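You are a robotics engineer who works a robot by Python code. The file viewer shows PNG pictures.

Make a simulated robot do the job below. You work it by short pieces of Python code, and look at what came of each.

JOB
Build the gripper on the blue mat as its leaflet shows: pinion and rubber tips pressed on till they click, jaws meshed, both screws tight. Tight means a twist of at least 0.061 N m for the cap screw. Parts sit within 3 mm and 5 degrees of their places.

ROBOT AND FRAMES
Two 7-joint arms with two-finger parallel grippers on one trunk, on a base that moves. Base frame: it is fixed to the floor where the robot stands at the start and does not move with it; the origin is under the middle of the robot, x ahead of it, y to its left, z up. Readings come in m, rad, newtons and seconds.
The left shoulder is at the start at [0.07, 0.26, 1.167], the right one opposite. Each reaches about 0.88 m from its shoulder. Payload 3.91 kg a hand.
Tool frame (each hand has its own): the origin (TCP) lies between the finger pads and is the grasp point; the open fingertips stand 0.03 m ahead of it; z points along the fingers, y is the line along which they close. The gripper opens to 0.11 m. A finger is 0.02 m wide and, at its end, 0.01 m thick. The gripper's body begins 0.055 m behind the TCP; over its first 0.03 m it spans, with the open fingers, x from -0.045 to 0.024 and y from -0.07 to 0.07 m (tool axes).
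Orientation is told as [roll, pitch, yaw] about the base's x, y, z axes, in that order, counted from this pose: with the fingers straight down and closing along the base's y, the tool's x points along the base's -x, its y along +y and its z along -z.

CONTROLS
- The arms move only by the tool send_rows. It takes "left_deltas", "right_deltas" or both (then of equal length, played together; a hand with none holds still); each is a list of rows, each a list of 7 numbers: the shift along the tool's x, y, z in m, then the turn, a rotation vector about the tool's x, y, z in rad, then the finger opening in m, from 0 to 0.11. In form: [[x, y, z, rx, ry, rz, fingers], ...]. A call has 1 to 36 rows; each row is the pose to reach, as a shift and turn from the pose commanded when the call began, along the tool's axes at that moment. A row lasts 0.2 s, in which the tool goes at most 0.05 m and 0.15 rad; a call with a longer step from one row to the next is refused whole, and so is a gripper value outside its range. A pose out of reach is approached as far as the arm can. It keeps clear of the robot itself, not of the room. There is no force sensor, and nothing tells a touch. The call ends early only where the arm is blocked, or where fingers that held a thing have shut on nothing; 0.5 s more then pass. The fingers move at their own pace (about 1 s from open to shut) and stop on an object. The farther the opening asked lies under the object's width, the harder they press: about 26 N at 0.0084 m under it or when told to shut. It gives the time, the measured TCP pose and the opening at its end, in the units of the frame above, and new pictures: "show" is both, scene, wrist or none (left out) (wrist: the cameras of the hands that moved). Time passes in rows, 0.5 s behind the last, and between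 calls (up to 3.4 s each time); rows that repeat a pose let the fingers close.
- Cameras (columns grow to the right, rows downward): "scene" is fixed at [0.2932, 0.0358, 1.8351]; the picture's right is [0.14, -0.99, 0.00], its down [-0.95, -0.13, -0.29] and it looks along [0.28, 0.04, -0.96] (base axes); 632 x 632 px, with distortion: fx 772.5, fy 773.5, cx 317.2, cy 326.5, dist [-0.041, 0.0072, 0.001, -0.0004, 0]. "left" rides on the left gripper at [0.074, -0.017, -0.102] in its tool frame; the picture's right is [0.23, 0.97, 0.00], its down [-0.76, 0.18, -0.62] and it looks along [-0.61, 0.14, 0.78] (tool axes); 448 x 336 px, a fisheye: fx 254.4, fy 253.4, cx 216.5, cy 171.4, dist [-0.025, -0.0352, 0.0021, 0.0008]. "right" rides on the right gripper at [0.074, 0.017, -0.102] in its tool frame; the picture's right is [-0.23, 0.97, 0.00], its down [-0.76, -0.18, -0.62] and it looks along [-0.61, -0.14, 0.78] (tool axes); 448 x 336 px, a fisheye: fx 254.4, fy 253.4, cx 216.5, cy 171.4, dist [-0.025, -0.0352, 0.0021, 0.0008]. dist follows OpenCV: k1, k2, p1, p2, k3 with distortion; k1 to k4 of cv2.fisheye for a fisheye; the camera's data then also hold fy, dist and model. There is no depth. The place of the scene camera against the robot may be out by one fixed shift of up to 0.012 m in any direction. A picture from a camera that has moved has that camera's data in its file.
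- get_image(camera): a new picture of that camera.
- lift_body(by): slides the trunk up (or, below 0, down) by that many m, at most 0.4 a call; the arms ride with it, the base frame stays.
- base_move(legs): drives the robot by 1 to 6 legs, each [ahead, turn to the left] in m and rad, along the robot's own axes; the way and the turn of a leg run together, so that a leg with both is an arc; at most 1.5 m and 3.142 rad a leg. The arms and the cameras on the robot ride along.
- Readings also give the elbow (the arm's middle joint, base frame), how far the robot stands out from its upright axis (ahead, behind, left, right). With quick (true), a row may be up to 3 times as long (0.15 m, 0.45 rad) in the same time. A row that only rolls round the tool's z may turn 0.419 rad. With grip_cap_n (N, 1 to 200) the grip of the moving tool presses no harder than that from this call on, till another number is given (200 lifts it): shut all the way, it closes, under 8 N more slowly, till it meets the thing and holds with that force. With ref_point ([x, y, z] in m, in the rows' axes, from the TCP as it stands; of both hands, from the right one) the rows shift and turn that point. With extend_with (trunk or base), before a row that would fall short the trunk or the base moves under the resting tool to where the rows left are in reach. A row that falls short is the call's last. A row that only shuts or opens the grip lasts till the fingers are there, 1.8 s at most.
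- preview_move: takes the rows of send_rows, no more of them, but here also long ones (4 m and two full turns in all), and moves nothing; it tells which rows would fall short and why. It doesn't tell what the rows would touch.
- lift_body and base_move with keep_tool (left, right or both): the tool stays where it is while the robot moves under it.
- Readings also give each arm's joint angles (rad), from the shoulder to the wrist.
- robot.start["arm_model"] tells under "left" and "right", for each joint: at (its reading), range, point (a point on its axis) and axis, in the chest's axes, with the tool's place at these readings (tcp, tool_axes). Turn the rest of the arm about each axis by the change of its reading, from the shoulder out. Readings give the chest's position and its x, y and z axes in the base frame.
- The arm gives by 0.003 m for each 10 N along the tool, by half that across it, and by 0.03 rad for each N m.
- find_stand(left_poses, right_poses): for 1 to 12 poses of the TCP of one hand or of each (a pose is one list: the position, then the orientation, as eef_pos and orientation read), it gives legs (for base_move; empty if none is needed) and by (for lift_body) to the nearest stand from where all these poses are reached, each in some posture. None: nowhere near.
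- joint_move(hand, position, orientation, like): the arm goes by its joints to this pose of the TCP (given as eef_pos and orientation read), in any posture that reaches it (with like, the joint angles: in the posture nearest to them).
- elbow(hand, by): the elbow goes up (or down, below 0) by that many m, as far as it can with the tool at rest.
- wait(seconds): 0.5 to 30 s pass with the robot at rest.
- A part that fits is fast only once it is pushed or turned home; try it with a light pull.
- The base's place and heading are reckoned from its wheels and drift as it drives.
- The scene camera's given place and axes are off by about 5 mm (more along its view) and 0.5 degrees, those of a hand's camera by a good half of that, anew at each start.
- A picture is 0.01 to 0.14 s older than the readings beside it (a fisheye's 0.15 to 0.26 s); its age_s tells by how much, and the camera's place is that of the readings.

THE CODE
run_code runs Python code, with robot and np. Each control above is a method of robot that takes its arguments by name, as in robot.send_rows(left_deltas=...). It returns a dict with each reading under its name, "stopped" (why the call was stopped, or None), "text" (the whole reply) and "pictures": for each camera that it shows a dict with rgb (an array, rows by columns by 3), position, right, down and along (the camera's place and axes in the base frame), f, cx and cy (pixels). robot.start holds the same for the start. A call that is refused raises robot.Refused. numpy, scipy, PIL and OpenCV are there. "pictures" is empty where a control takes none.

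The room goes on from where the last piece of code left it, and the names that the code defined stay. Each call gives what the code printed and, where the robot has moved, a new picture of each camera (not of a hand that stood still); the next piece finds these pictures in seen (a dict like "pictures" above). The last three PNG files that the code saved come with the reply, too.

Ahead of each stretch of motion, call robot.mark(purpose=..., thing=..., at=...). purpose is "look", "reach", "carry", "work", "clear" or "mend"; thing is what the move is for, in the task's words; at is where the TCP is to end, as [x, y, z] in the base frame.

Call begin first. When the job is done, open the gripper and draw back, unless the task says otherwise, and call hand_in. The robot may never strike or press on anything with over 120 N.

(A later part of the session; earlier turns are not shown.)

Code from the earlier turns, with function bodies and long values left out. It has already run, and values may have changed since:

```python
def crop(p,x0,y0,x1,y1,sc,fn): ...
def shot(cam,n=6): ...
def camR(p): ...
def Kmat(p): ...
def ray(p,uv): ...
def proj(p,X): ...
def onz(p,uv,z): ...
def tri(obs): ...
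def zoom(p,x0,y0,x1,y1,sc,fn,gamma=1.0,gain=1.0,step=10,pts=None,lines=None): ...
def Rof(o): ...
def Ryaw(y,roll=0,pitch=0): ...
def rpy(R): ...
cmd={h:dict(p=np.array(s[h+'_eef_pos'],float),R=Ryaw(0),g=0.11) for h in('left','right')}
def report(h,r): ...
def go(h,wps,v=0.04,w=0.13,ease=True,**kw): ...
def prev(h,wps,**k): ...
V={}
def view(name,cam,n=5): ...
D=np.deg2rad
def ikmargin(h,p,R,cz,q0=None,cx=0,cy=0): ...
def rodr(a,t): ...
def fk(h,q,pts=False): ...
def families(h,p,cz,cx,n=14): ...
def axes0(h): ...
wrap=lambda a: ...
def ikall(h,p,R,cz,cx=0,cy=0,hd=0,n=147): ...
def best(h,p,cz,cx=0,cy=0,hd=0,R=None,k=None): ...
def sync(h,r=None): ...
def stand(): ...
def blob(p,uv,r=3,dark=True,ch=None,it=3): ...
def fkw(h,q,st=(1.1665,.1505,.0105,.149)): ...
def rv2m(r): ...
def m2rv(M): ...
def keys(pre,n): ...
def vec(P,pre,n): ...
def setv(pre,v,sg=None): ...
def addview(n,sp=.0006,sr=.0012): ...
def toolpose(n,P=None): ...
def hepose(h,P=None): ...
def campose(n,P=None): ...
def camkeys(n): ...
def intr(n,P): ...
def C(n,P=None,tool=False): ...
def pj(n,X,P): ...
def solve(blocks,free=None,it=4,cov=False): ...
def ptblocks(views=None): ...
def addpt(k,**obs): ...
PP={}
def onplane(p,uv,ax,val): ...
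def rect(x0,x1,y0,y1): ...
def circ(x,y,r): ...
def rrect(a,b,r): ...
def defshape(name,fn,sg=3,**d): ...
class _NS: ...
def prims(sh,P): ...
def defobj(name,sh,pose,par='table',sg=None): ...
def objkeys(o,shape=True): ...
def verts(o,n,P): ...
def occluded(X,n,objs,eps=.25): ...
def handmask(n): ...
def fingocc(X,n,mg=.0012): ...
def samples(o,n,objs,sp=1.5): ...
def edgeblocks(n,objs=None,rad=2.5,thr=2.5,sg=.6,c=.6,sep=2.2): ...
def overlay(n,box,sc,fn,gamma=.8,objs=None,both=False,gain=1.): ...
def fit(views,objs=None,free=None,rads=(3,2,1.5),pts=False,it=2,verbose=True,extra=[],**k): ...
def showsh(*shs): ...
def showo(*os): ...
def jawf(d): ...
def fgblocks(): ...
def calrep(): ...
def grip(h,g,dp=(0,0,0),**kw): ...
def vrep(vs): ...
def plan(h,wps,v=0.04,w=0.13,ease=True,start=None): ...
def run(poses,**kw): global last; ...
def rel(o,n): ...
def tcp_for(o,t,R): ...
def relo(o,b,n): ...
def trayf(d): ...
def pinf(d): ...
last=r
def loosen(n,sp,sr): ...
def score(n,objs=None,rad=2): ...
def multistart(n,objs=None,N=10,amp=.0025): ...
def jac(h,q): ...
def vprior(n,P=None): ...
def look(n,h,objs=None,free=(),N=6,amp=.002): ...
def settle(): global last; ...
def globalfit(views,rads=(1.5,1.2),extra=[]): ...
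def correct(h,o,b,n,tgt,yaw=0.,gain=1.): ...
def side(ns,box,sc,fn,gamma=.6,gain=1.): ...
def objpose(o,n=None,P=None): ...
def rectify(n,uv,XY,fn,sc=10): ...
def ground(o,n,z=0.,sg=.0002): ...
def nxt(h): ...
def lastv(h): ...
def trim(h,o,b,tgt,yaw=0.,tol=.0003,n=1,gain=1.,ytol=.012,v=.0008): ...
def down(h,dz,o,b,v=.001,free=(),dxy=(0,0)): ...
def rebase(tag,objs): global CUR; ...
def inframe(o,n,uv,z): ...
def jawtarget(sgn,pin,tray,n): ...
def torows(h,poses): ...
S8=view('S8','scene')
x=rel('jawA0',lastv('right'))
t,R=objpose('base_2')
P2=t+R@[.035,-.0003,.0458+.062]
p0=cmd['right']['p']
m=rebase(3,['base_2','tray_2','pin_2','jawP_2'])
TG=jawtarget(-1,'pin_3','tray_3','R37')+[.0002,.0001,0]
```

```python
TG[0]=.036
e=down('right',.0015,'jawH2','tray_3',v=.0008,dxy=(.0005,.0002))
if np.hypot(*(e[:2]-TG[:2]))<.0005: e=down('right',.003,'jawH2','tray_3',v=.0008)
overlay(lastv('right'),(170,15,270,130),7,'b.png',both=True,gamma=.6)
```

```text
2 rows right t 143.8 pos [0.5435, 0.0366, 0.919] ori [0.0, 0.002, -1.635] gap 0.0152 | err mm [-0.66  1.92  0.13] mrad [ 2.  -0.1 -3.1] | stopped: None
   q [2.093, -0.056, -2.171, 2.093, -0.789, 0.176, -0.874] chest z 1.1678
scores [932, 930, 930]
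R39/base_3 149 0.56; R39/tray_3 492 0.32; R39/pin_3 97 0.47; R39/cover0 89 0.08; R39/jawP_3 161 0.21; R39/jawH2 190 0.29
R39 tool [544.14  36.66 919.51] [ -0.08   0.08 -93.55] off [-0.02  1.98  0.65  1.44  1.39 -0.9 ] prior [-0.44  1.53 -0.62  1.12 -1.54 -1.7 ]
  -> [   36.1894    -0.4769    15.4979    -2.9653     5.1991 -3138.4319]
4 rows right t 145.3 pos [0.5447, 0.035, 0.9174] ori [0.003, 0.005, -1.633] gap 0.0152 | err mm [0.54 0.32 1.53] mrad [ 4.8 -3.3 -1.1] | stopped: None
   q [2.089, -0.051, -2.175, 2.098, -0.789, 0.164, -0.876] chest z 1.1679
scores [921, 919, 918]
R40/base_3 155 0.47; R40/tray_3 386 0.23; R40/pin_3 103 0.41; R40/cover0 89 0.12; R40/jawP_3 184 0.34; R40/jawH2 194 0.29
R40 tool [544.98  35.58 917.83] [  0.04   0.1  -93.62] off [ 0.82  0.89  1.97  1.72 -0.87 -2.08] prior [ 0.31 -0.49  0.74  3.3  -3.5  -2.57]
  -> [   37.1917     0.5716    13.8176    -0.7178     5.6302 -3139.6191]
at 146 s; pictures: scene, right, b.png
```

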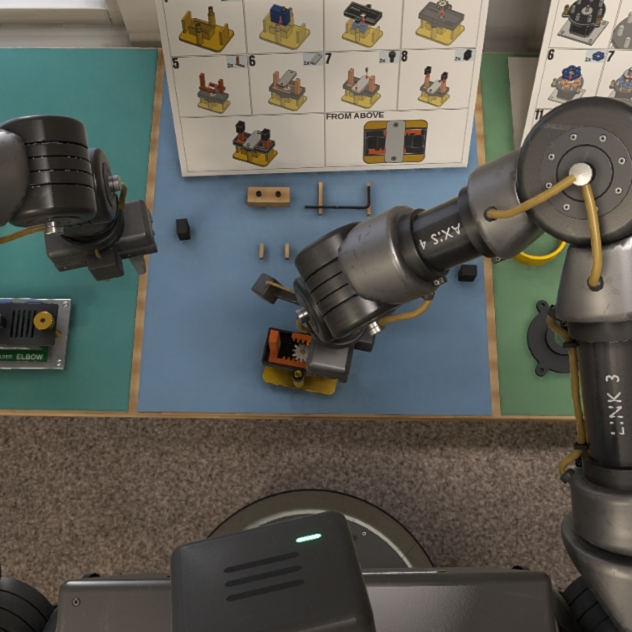

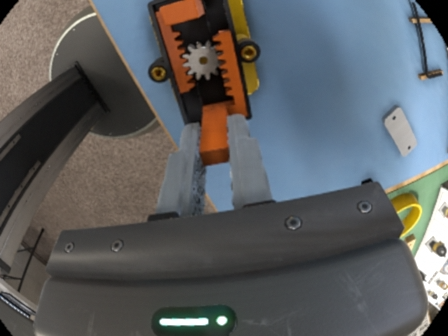

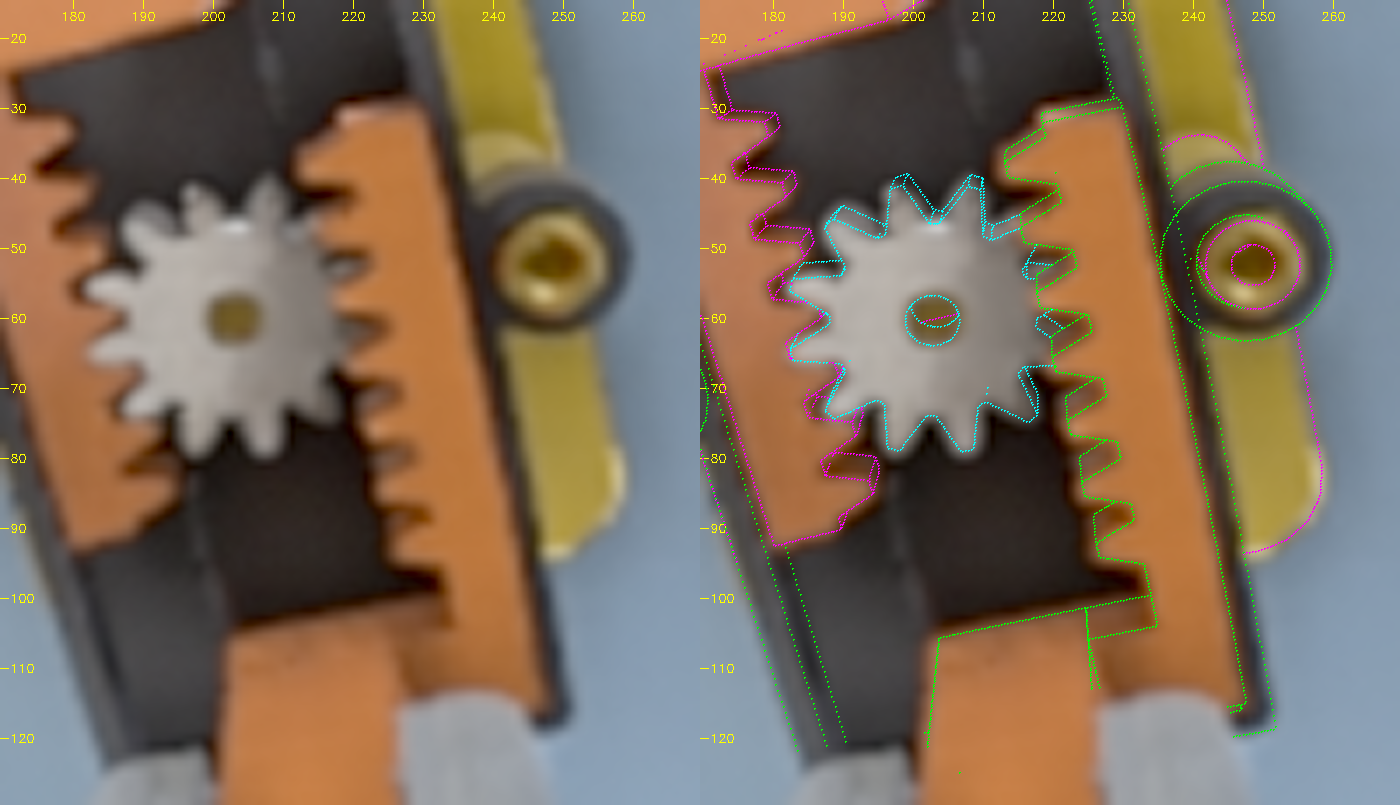

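```python
e=down('right',-.0003,'jawH2','tray_3',v=.0005,dxy=(-.0009,.0012))
overlay(lastv('right'),(170,15,270,130),7,'b.png',both=True,gamma=.6)
```

```text
4 rows right t 146.9 pos [0.5445, 0.0364, 0.9171] ori [-0.001, 0.0, -1.634] gap 0.0152 | err mm [1.24 0.52 0.93] mrad [ 0.1  1.  -2.1] | stopped: None
   q [2.087, -0.056, -2.171, 2.091, -0.791, 0.173, -0.874] chest z 1.1677
scores [1024, 1024, 1024]
R41/base_3 153 0.40; R41/tray_3 507 0.30; R41/pin_3 95 0.47; R41/cover0 88 0.09; R41/jawP_3 173 0.21; R41/jawH2 191 0.25
R41 tool [544.47  37.   917.99] [ -0.16  -0.01 -93.54] off [ 1.21  1.12  1.82 -0.02  2.86 -0.71] prior [ 1.26  0.24  0.47  0.42 -0.3  -1.55]
  -> [   35.9234    -0.2583    13.9747    -4.3302     3.6474 -3138.2421]
at 147 s; pictures: scene, b.png
```

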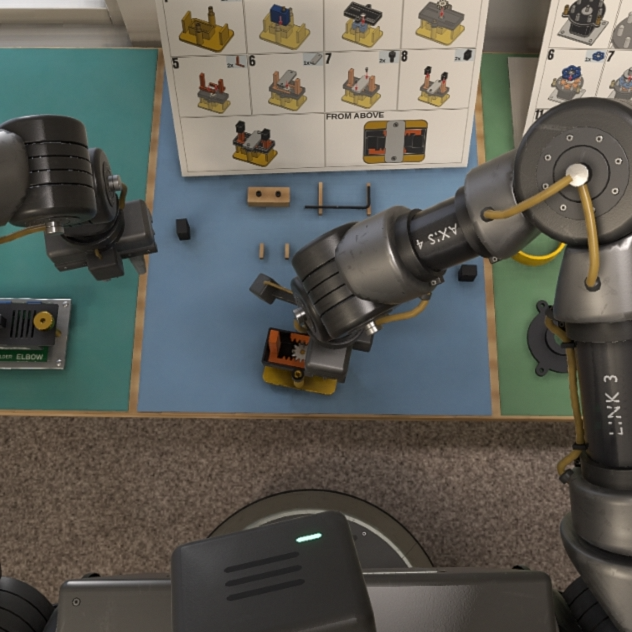

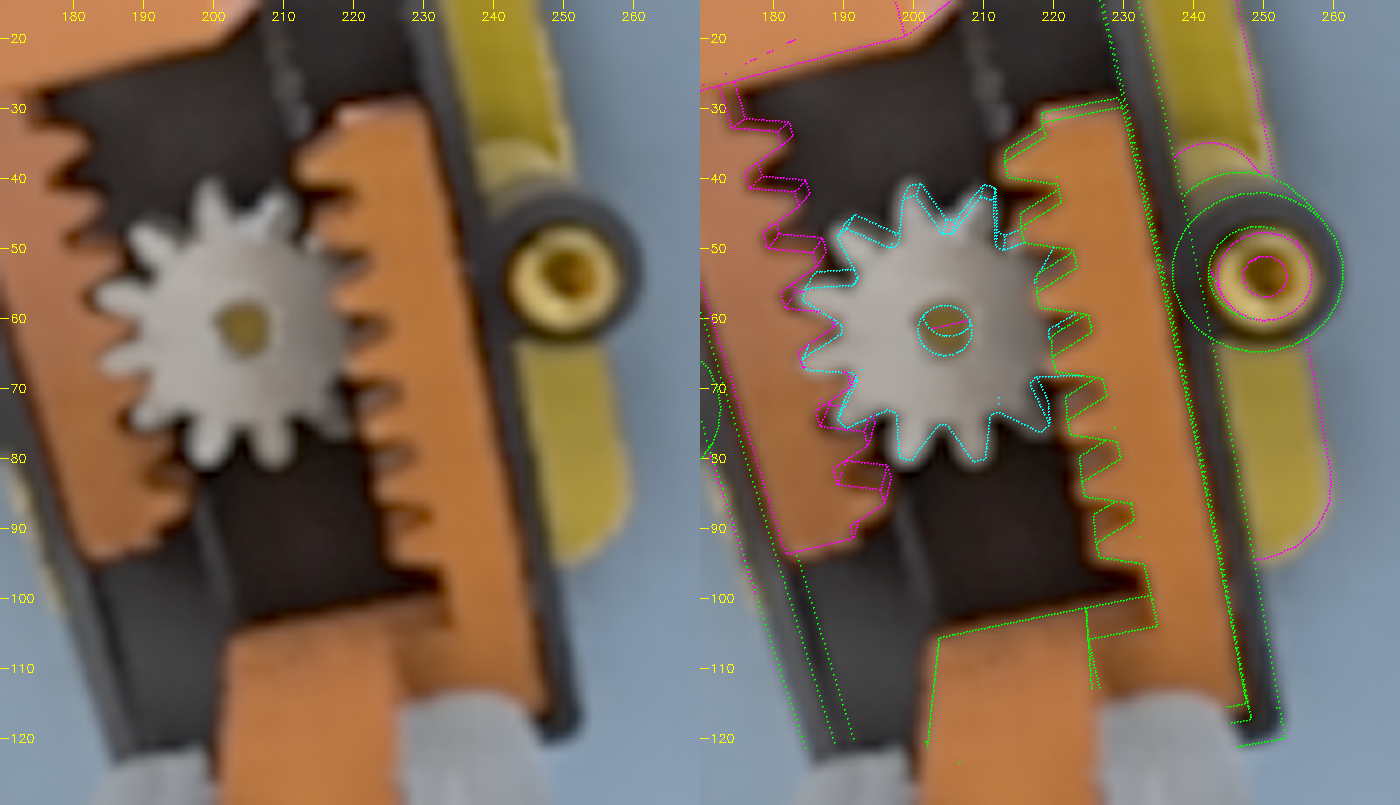

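```python
e=down('right',.002,'jawH2','tray_3',v=.0007,free=['pin_3'])
overlay(lastv('right'),(170,15,270,130),7,'b.png',both=True,gamma=.6)
```

```text
3 rows right t 148.2 pos [0.5439, 0.0366, 0.9148] ori [-0.001, 0.002, -1.634] gap 0.0152 | err mm [0.64 0.72 0.63] mrad [ 2.1  0.9 -2.1] | stopped: None
   q [2.082, -0.059, -2.175, 2.089, -0.791, 0.168, -0.874] chest z 1.1678
scores [863, 862, 862]
R42/base_3 163 0.44; R42/tray_3 511 0.34; R42/pin_3 104 0.38; R42/cover0 87 0.08; R42/jawP_3 159 0.40; R42/jawH2 189 0.23
R42 tool [544.18  37.32 915.15] [ -0.11  -0.03 -93.54] off [ 0.92  1.44  0.99 -0.44  1.96 -0.77] prior [ 0.15  0.42 -0.18 -0.05 -0.44 -2.03]
pin_3 [ 0.22 -0.54 46.31] deg [-0.   -0.02 -1.31] sd [0.11 0.09 0.29 2.99 2.99 6.76]
  -> [   35.6516    -0.5175    11.138     -3.4007     3.2879 -3138.304 ]
at 149 s; pictures: scene, b.png
```

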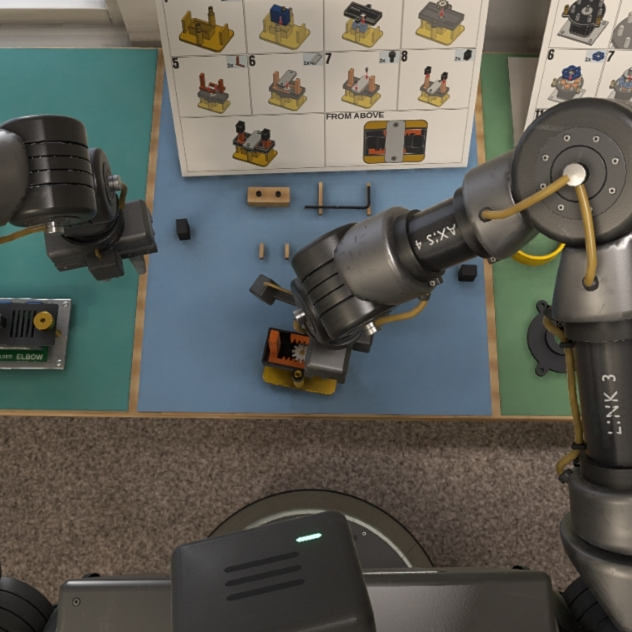

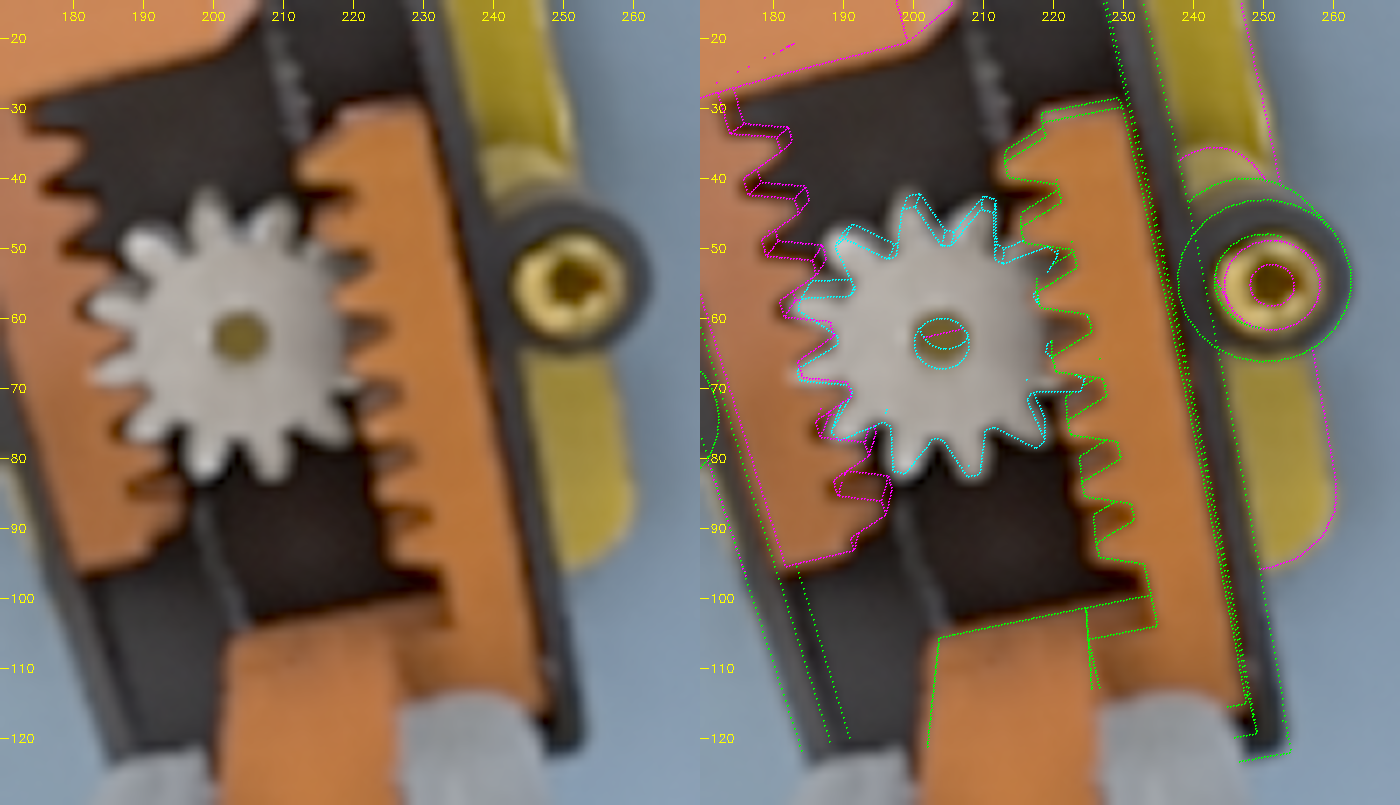

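```python
e=down('right',.0068,'jawH2','tray_3',v=.0015,free=['pin_3'],dxy=(.0004,-.0003))
overlay(lastv('right'),(160,10,280,135),5.8,'b.png',both=True,gamma=.6)
```

```text
5 rows right t 149.9 pos [0.5444, 0.0363, 0.9116] ori [0.003, 0.001, -1.635] gap 0.0152 | err mm [0.74 0.72 4.23] mrad [ 0.8 -3.1 -3.1] | stopped: None
   q [2.075, -0.061, -2.178, 2.087, -0.792, 0.157, -0.876] chest z 1.168
scores [852, 852, 852]
R43/base_3 157 0.45; R43/tray_3 501 0.36; R43/pin_3 119 0.39; R43/cover0 86 0.10; R43/jawP_3 160 0.35; R43/jawH2 188 0.26
R43 tool [544.33  37.11 912.7 ] [  0.02  -0.07 -93.61] off [ 0.68  1.53  5.33 -1.25 -0.25 -1.9 ] prior [ 0.47  0.23  4.03  0.58 -3.   -2.85]
pin_3 [ 0.19 -0.59 46.34] deg [ 0.   -0.01 -1.33] sd [0.11 0.08 0.29 2.98 2.99 6.37]
  -> [   35.8883    -0.2107     8.6775    -1.1416     2.6274 -3139.43  ]
at 150 s; pictures: scene, b.png
```

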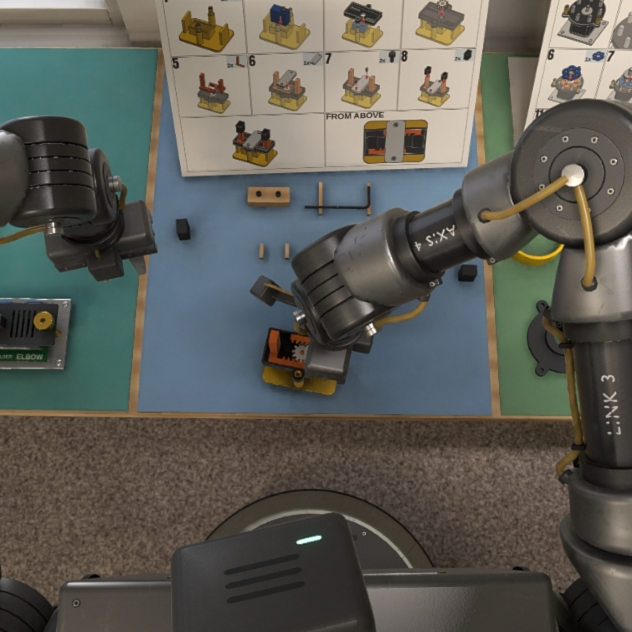

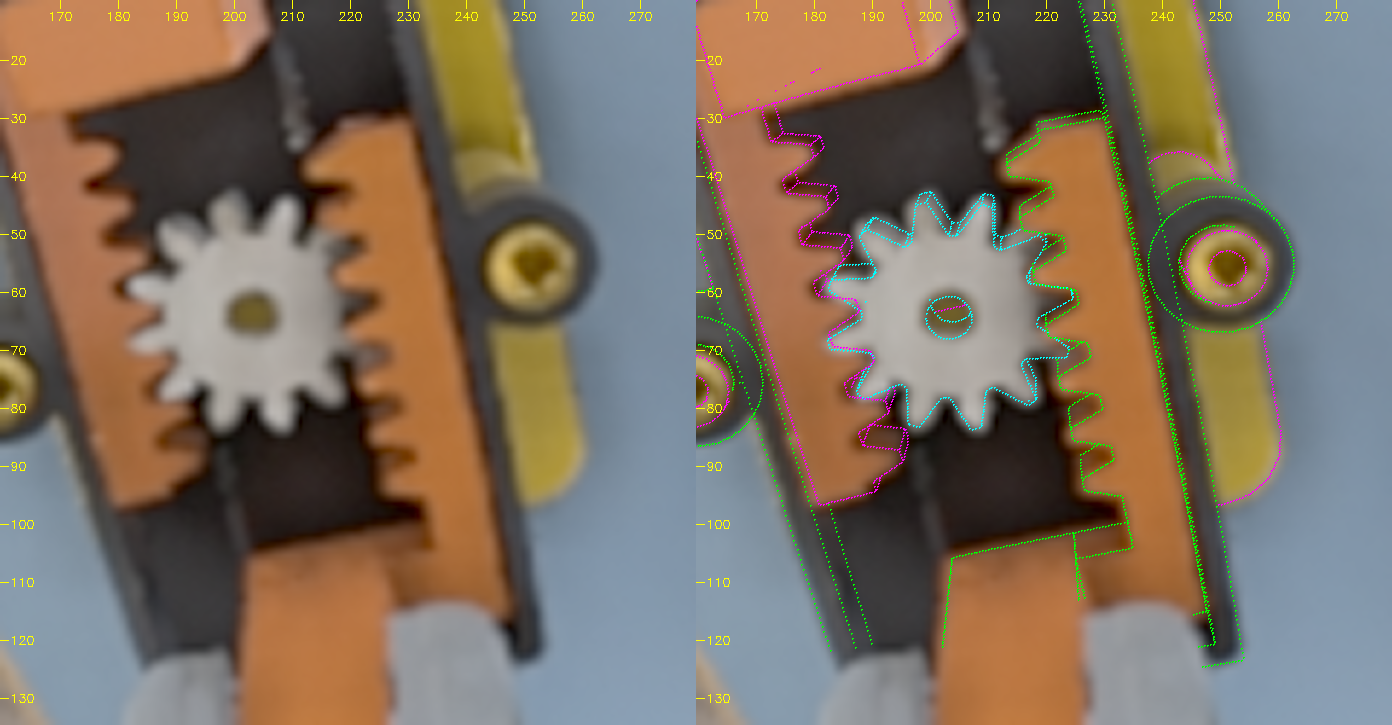

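```python
p0=cmd['right']['p']
go('right',[(p0+[.0005,0,.003],None,None),(p0+[.0012,0,.003],None,None)],v=.001,ease=False); settle()
look(nxt('right'),'right',N=3,amp=.001,free=['pin_3']); print(relo('jawH2','tray_3',lastv('right'))*1e3)
overlay(lastv('right'),(160,10,280,135),5.8,'b.png',both=True,gamma=.5)
```

```text
4 rows right t 151.5 pos [0.5449, 0.0368, 0.9118] ori [-0.005, -0.001, -1.631] gap 0.0152 | err mm [0.04 1.22 1.43] mrad [-0.7  5.1  0.9] | stopped: None
   q [2.073, -0.058, -2.176, 2.082, -0.792, 0.168, -0.883] chest z 1.1677
scores [852, 848, 847]
R44/base_3 142 0.48; R44/tray_3 488 0.33; R44/pin_3 122 0.38; R44/cover0 87 0.09; R44/jawP_3 162 0.35; R44/jawH2 183 0.25
R44 tool [544.84  37.32 912.55] [ -0.23  -0.13 -93.49] off [-0.02  1.74  2.18 -2.01  4.09  0.22] prior [ 0.01  0.83  1.19 -0.36  3.72 -0.69]
pin_3 [ 0.   -0.8  46.33] deg [-0.    0.   -0.79] sd [0.1  0.09 0.29 2.99 2.98 5.72]
[   35.7061     0.0046     8.5304    -5.4261     1.5799 -3137.3204]
at 152 s; pictures: scene, b.png
```

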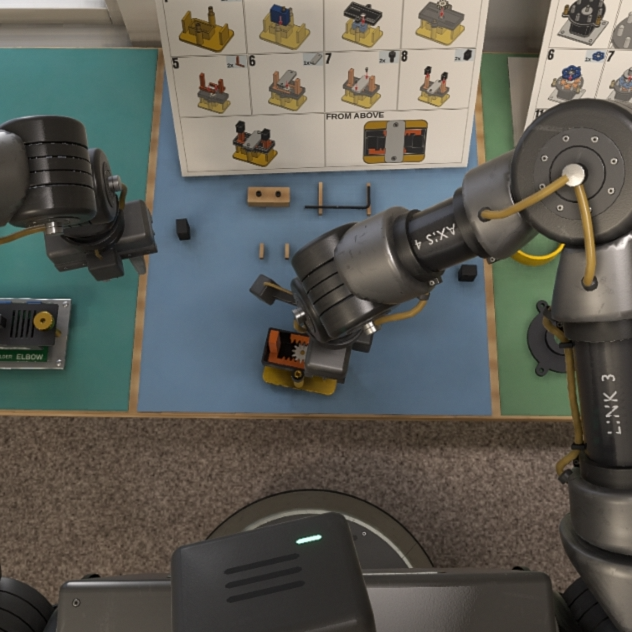

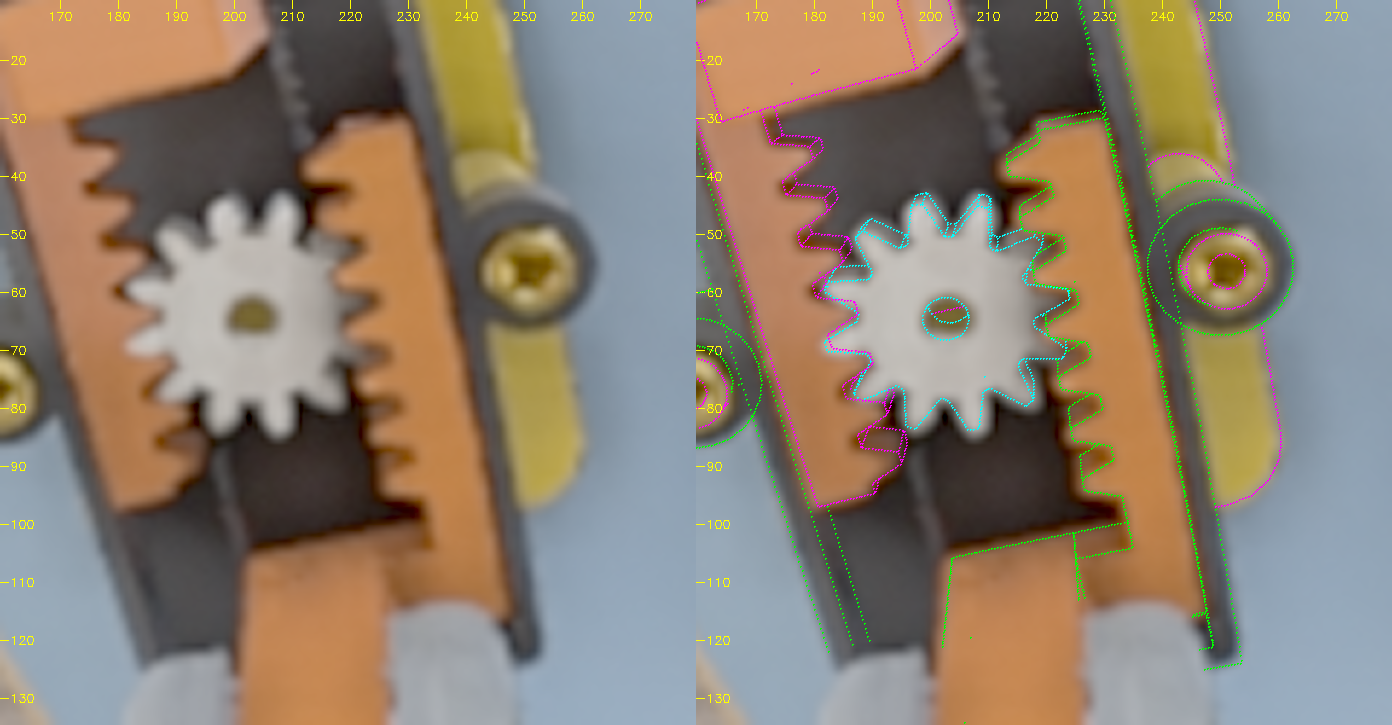

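```python
e=down('right',-.0017,'jawH2','tray_3',v=.001,dxy=(.0003,-.0003))
e=down('right',.0035,'jawH2','tray_3',v=.001,free=['pin_3'])
side(['R44','R45','R46'],(185,20,260,130),6,'a.png',gamma=.5)
```

```text
2 rows right t 152.7 pos [0.5444, 0.0363, 0.9124] ori [0.0, 0.0, -1.632] gap 0.0152 | err mm [-0.76  1.02  0.33] mrad [ 0.   0.  -0.1] | stopped: None
   q [2.077, -0.056, -2.176, 2.086, -0.794, 0.166, -0.883] chest z 1.1678
scores [873, 872, 872]
R45/base_3 116 0.50; R45/tray_3 391 0.29; R45/pin_3 119 0.31; R45/cover0 87 0.15; R45/jawP_3 174 0.38; R45/jawH2 190 0.25
R45 tool [545.65  36.8  913.53] [ -0.01  -0.04 -93.59] off [ 0.49  1.52  1.46 -0.62  0.26 -1.5 ] prior [ 0.01  0.75  0.93 -0.2  -0.28 -0.62]
  -> [   36.0743     1.0844     9.5085    -1.6975     3.2255 -3139.0361]
4 rows right t 154.3 pos [0.5463, 0.0365, 0.9069] ori [-0.001, 0.0, -1.632] gap 0.0152 | err mm [ 1.14  1.22 -1.67] mrad [ 0.1  1.  -0.1] | stopped: None
   q [2.065, -0.059, -2.182, 2.08, -0.794, 0.155, -0.885] chest z 1.1678
scores [774, 772, 520]
R46/base_3 115 0.45; R46/tray_3 453 0.38; R46/pin_3 134 0.39; R46/cover0 86 0.21; R46/jawP_3 176 0.33; R46/jawH2 134 0.38
R46 tool [545.42  37.19 908.57] [  0.09  -0.05 -93.61] off [ 0.26  1.9   0.   -0.95 -1.56 -1.96] prior [ 1.05  0.65 -1.12  0.03 -0.81 -1.36]
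pin_3 [-0.15 -0.78 46.46] deg [-0.   -0.   -0.77] sd [0.1  0.08 0.29 2.98 2.97 5.38]
  -> [   35.714      0.9366     4.5495     0.1483     3.0104 -3139.4994]
at 155 s; pictures: scene, right, a.png
```

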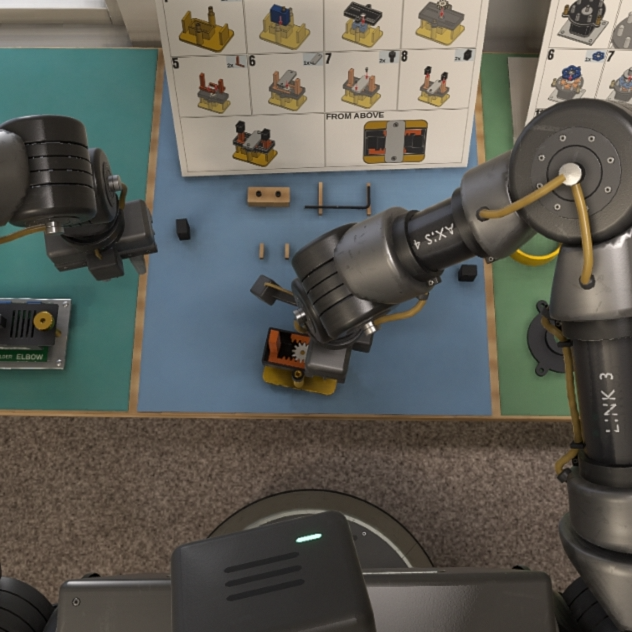

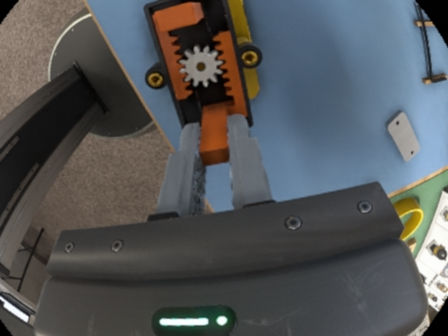

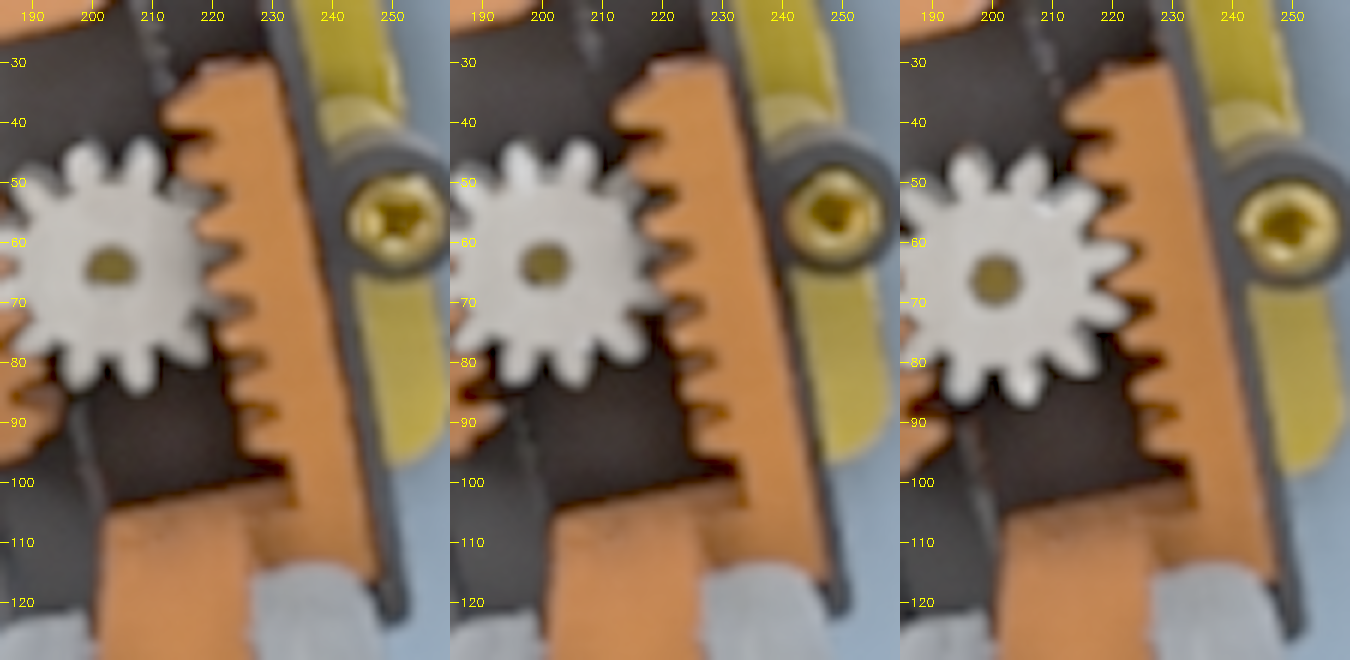

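```python
e=down('right',.0015,'jawH2','tray_3',v=.001)
robot.mark(purpose='clear',thing='second jaw',at=[0.545,0.036,0.95])
grip('right',.034,(0,0,.0008))
go('right',[(cmd['right']['p']+[0,0,.042],None,None)],v=.03); settle()
defobj('jawQ_3','jaw',[e[0],0,.00425,0,0,np.pi],'tray_3',[.002,.001,.002,.005,.005,.02]); CUR=['base_3','tray_3','pin_3','cover0','jawP_3','jawQ_3']
m=rebase(4,['base_3','tray_3','pin_3','jawP_3','jawQ_3'])
look(nxt('right'),'right',free=list(m.values())); overlay(lastv('right'),(150,0,290,175),5,'b.png',both=True,gamma=.6)
```

```text
2 rows right t 155.4 pos [0.5461, 0.0358, 0.9079] ori [0.0, -0.002, -1.633] gap 0.0152 | err mm [0.94 0.52 0.83] mrad [-2.   0.1 -1.1] | stopped: None
   q [2.065, -0.061, -2.18, 2.082, -0.794, 0.154, -0.881] chest z 1.1678
scores [946, 946, 945]
R47/base_3 129 0.50; R47/tray_3 448 0.28; R47/pin_3 128 0.38; R47/cover0 86 0.20; R47/jawP_3 176 0.35; R47/jawH2 128 0.38
R47 tool [545.01  37.26 908.51] [  0.09  -0.12 -93.64] off [-0.15  1.98  1.44 -2.2  -1.49 -2.42] prior [ 0.6   0.76  0.81 -0.61 -1.27 -1.6 ]
  -> [   35.7479     0.5281     4.4902     0.1546     1.7627 -3139.9549]
2 rows right t 156.6 pos [0.5464, 0.0355, 0.9078] ori [0.0, -0.002, -1.633] gap 0.0342 | err mm [ 1.24  0.22 -0.07] mrad [-2.   0.1 -1.1] | stopped: None
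   q [2.065, -0.061, -2.18, 2.082, -0.794, 0.155, -0.883] chest z 1.1677
5 rows right t 157.7 pos [0.544, 0.0345, 0.9516] ori [0.0, -0.002, -1.633] gap 0.0342 | err mm [-1.16 -0.78  1.73] mrad [-2.   0.1 -1.1] | stopped: None
   q [2.169, -0.03, -2.133, 2.101, -0.796, 0.258, -0.869] chest z 1.1658
scores [153, 153, 153, 153, 87, 87]
R48/base_4 152 0.45; R48/tray_4 403 0.26; R48/pin_4 78 0.35; R48/cover0 123 0.15; R48/jawP_4 153 0.21; R48/jawQ_4 185 0.21
R48 tool [545.21  37.   951.57] [  0.15  -0.04 -93.58] off [ 0.05  1.71  1.7  -0.88 -2.5  -1.45] prior [-0.22  0.8   1.04 -1.37 -1.31 -1.65]
base_4 [546.69  74.26   0.  ] deg [  0.     0.   -93.55] sd [0.38 0.45 0.   0.   0.   3.06]
tray_4 [ 0.16  0.27 41.07] deg [ 0.05  0.02 -0.07] sd [0.13 0.1  0.25 1.8  1.78 2.68]
pin_4 [ 0.29 -0.4  46.3 ] deg [-0.   -0.01 -0.14] sd [0.17 0.14 0.3  2.99 2.99 9.73]
jawP_4 [-36.22   0.99   7.44] deg [ 0.02  0.11 -1.16] sd [0.18 0.16 0.74 2.95 3.15 3.31]
jawQ_4 [35.84  0.2   5.73] deg [ -0.05  -0.02 179.88] sd [0.24 0.12 0.7  3.26 3.46 3.33]
at 158 s; pictures: scene, right, b.png
```

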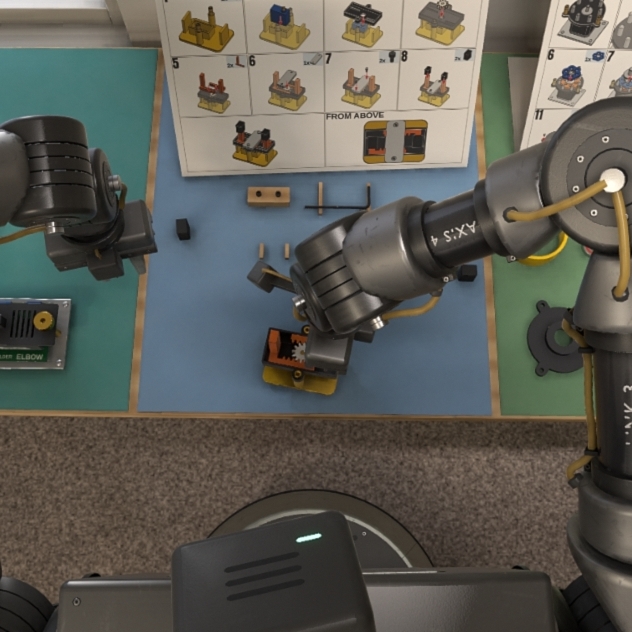

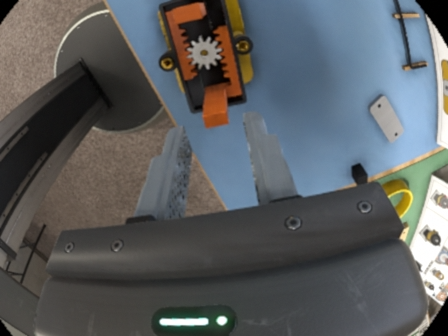

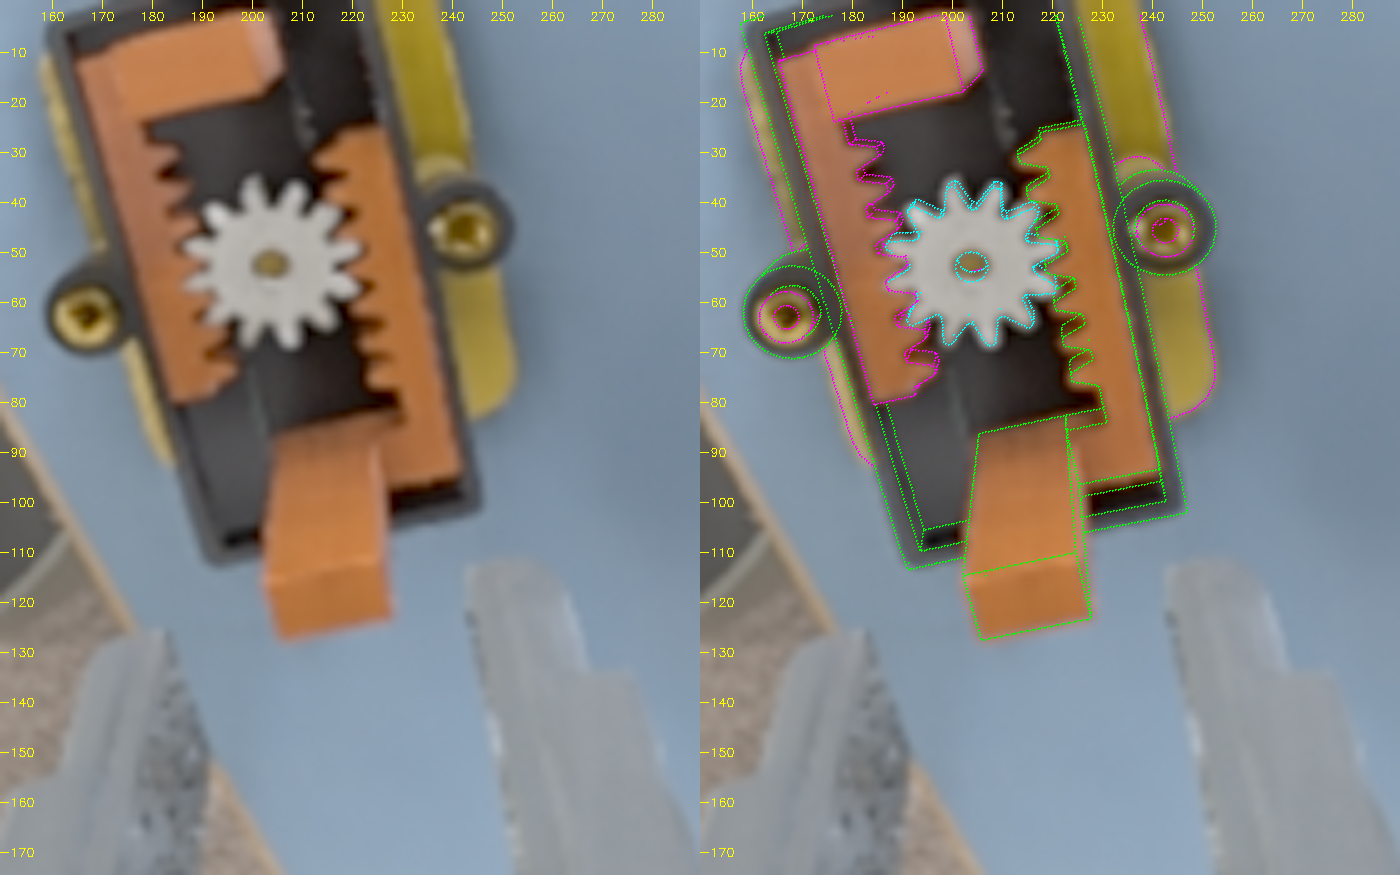

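```python
t,R=objpose('cover0'); yC=PP['o:cover0:5']+D(270)
robot.mark(purpose='reach',thing='cover',at=[float(t[0]),float(t[1]),0.832])
go('right',[([0.59,0.015,0.955],None,.045),([t[0]-.01,t[1]+.005,0.88],Ryaw(yC),.092),([t[0],t[1],0.865],None,None),([t[0],t[1],0.845],None,None)],v=.035); settle()
look(nxt('right'),'right'); look(nxt('left'),'left',N=2); S9=view('S9','scene'); S9['objs']=list(m.values())
vs=['S9','R48',lastv('left'),lastv('right')]
fit(vs,free=lambda k:k.startswith('v:') or '_4:' in k,rads=(2,1.5,1.2,1.2)); showo(*m.values())
print(rel('cover0',lastv('right'))*1e3)
overlay(lastv('right'),(120,60,310,170),7,'a.png'); overlay('S9',(250,315,360,405),6,'b.png',both=True,gamma=.6); overlay(lastv('left'),(280,145,380,235),7,'c.png',both=True,gamma=.6)
```

```text
13 rows right t 161.0 pos [0.7495, -0.0616, 0.8469] ori [0.004, -0.001, -2.531] gap 0.0921 | err mm [ 1.18 -0.54  1.9 ] mrad [-3.9 -1.5  7. ] | stopped: None
   q [1.763, 0.229, -2.185, 1.457, -1.025, 0.244, -0.792] chest z 1.1658
scores [609, 606, 559, 495, 468, 279]
R49/base_4 164 0.47; R49/tray_4 60 0.42; R49/pin_4 13 0.28; R49/cover0 286 0.17; R49/jawP_4 46 0.37; R49/jawQ_4 21 0.37
R49 tool [748.68 -60.53 845.83] [   0.45    0.03 -144.94] off [ 0.36  0.53  0.83 -6.15 -4.96  8.39] prior [-0.24 -0.35  1.48 -3.83 -2.82  6.59]
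scores [343, 343]
L29/base_4 111 0.36; L29/tray_4 90 0.27; L29/pin_4 17 0.35; L29/cover0 22 0.38; L29/jawP_4 61 0.25; L29/jawQ_4 59 0.35
L29 tool [599.63 303.21 970.29] [  -0.1     0.08 -159.91] off [-0.37  3.21  0.29  2.04 -0.75  1.58] prior [-1.58  2.24  0.11  2.32 -0.42  2.17]
S9/base_4 169 0.35; S9/tray_4 320 0.17; S9/pin_4 56 0.18; S9/jawP_4 113 0.14; S9/jawQ_4 74 0.20; R48/base_4 146 0.35; R48/tray_4 413 0.27; R48/pin_4 82 0.32; R48/cover0 123 0.13; R48/jawP_4 146 0.28; R48/jawQ_4 190 0.26; L29/base_4 111 0.37; L29/tray_4 87 0.26; L29/pin_4 17 0.37; L29/cover0 22 0.46; L29/jawP_4 65 0.29; L29/jawQ_4 42 0.40; R49/base_4 171 0.45; R49/tray_4 88 0.45; R49/pin_4 12 0.21; R49/cover0 286 0.17; R49/jawP_4 51 0.38; R49/jawQ_4 14 0.60
base_4 [546.82  74.47   0.  ] deg [  0.    0.  -93.4] sd [0.08 0.08 0.   0.   0.   1.88]
tray_4 [ 0.29  0.11 41.26] deg [ 0.01  0.02 -0.26] sd [0.09 0.07 0.13 1.66 1.59 2.07]
pin_4 [ 0.36 -0.52 46.42] deg [-0.   -0.01 -0.22] sd [0.11 0.11 0.21 2.98 2.98 8.07]
jawP_4 [-36.09   0.4    4.88] deg [-0.17 -0.21 -0.86] sd [0.11 0.11 0.24 2.77 2.66 3.03]
jawQ_4 [36.16  0.19  4.84] deg [  0.08   0.1  179.94] sd [0.12 0.11 0.26 2.85 2.96 2.98]
[   0.6263   -0.1311  -45.5112   -8.2148   -1.1517 1562.0691]
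at 162 s; pictures: scene, right, a.png, b.png, c.png
```

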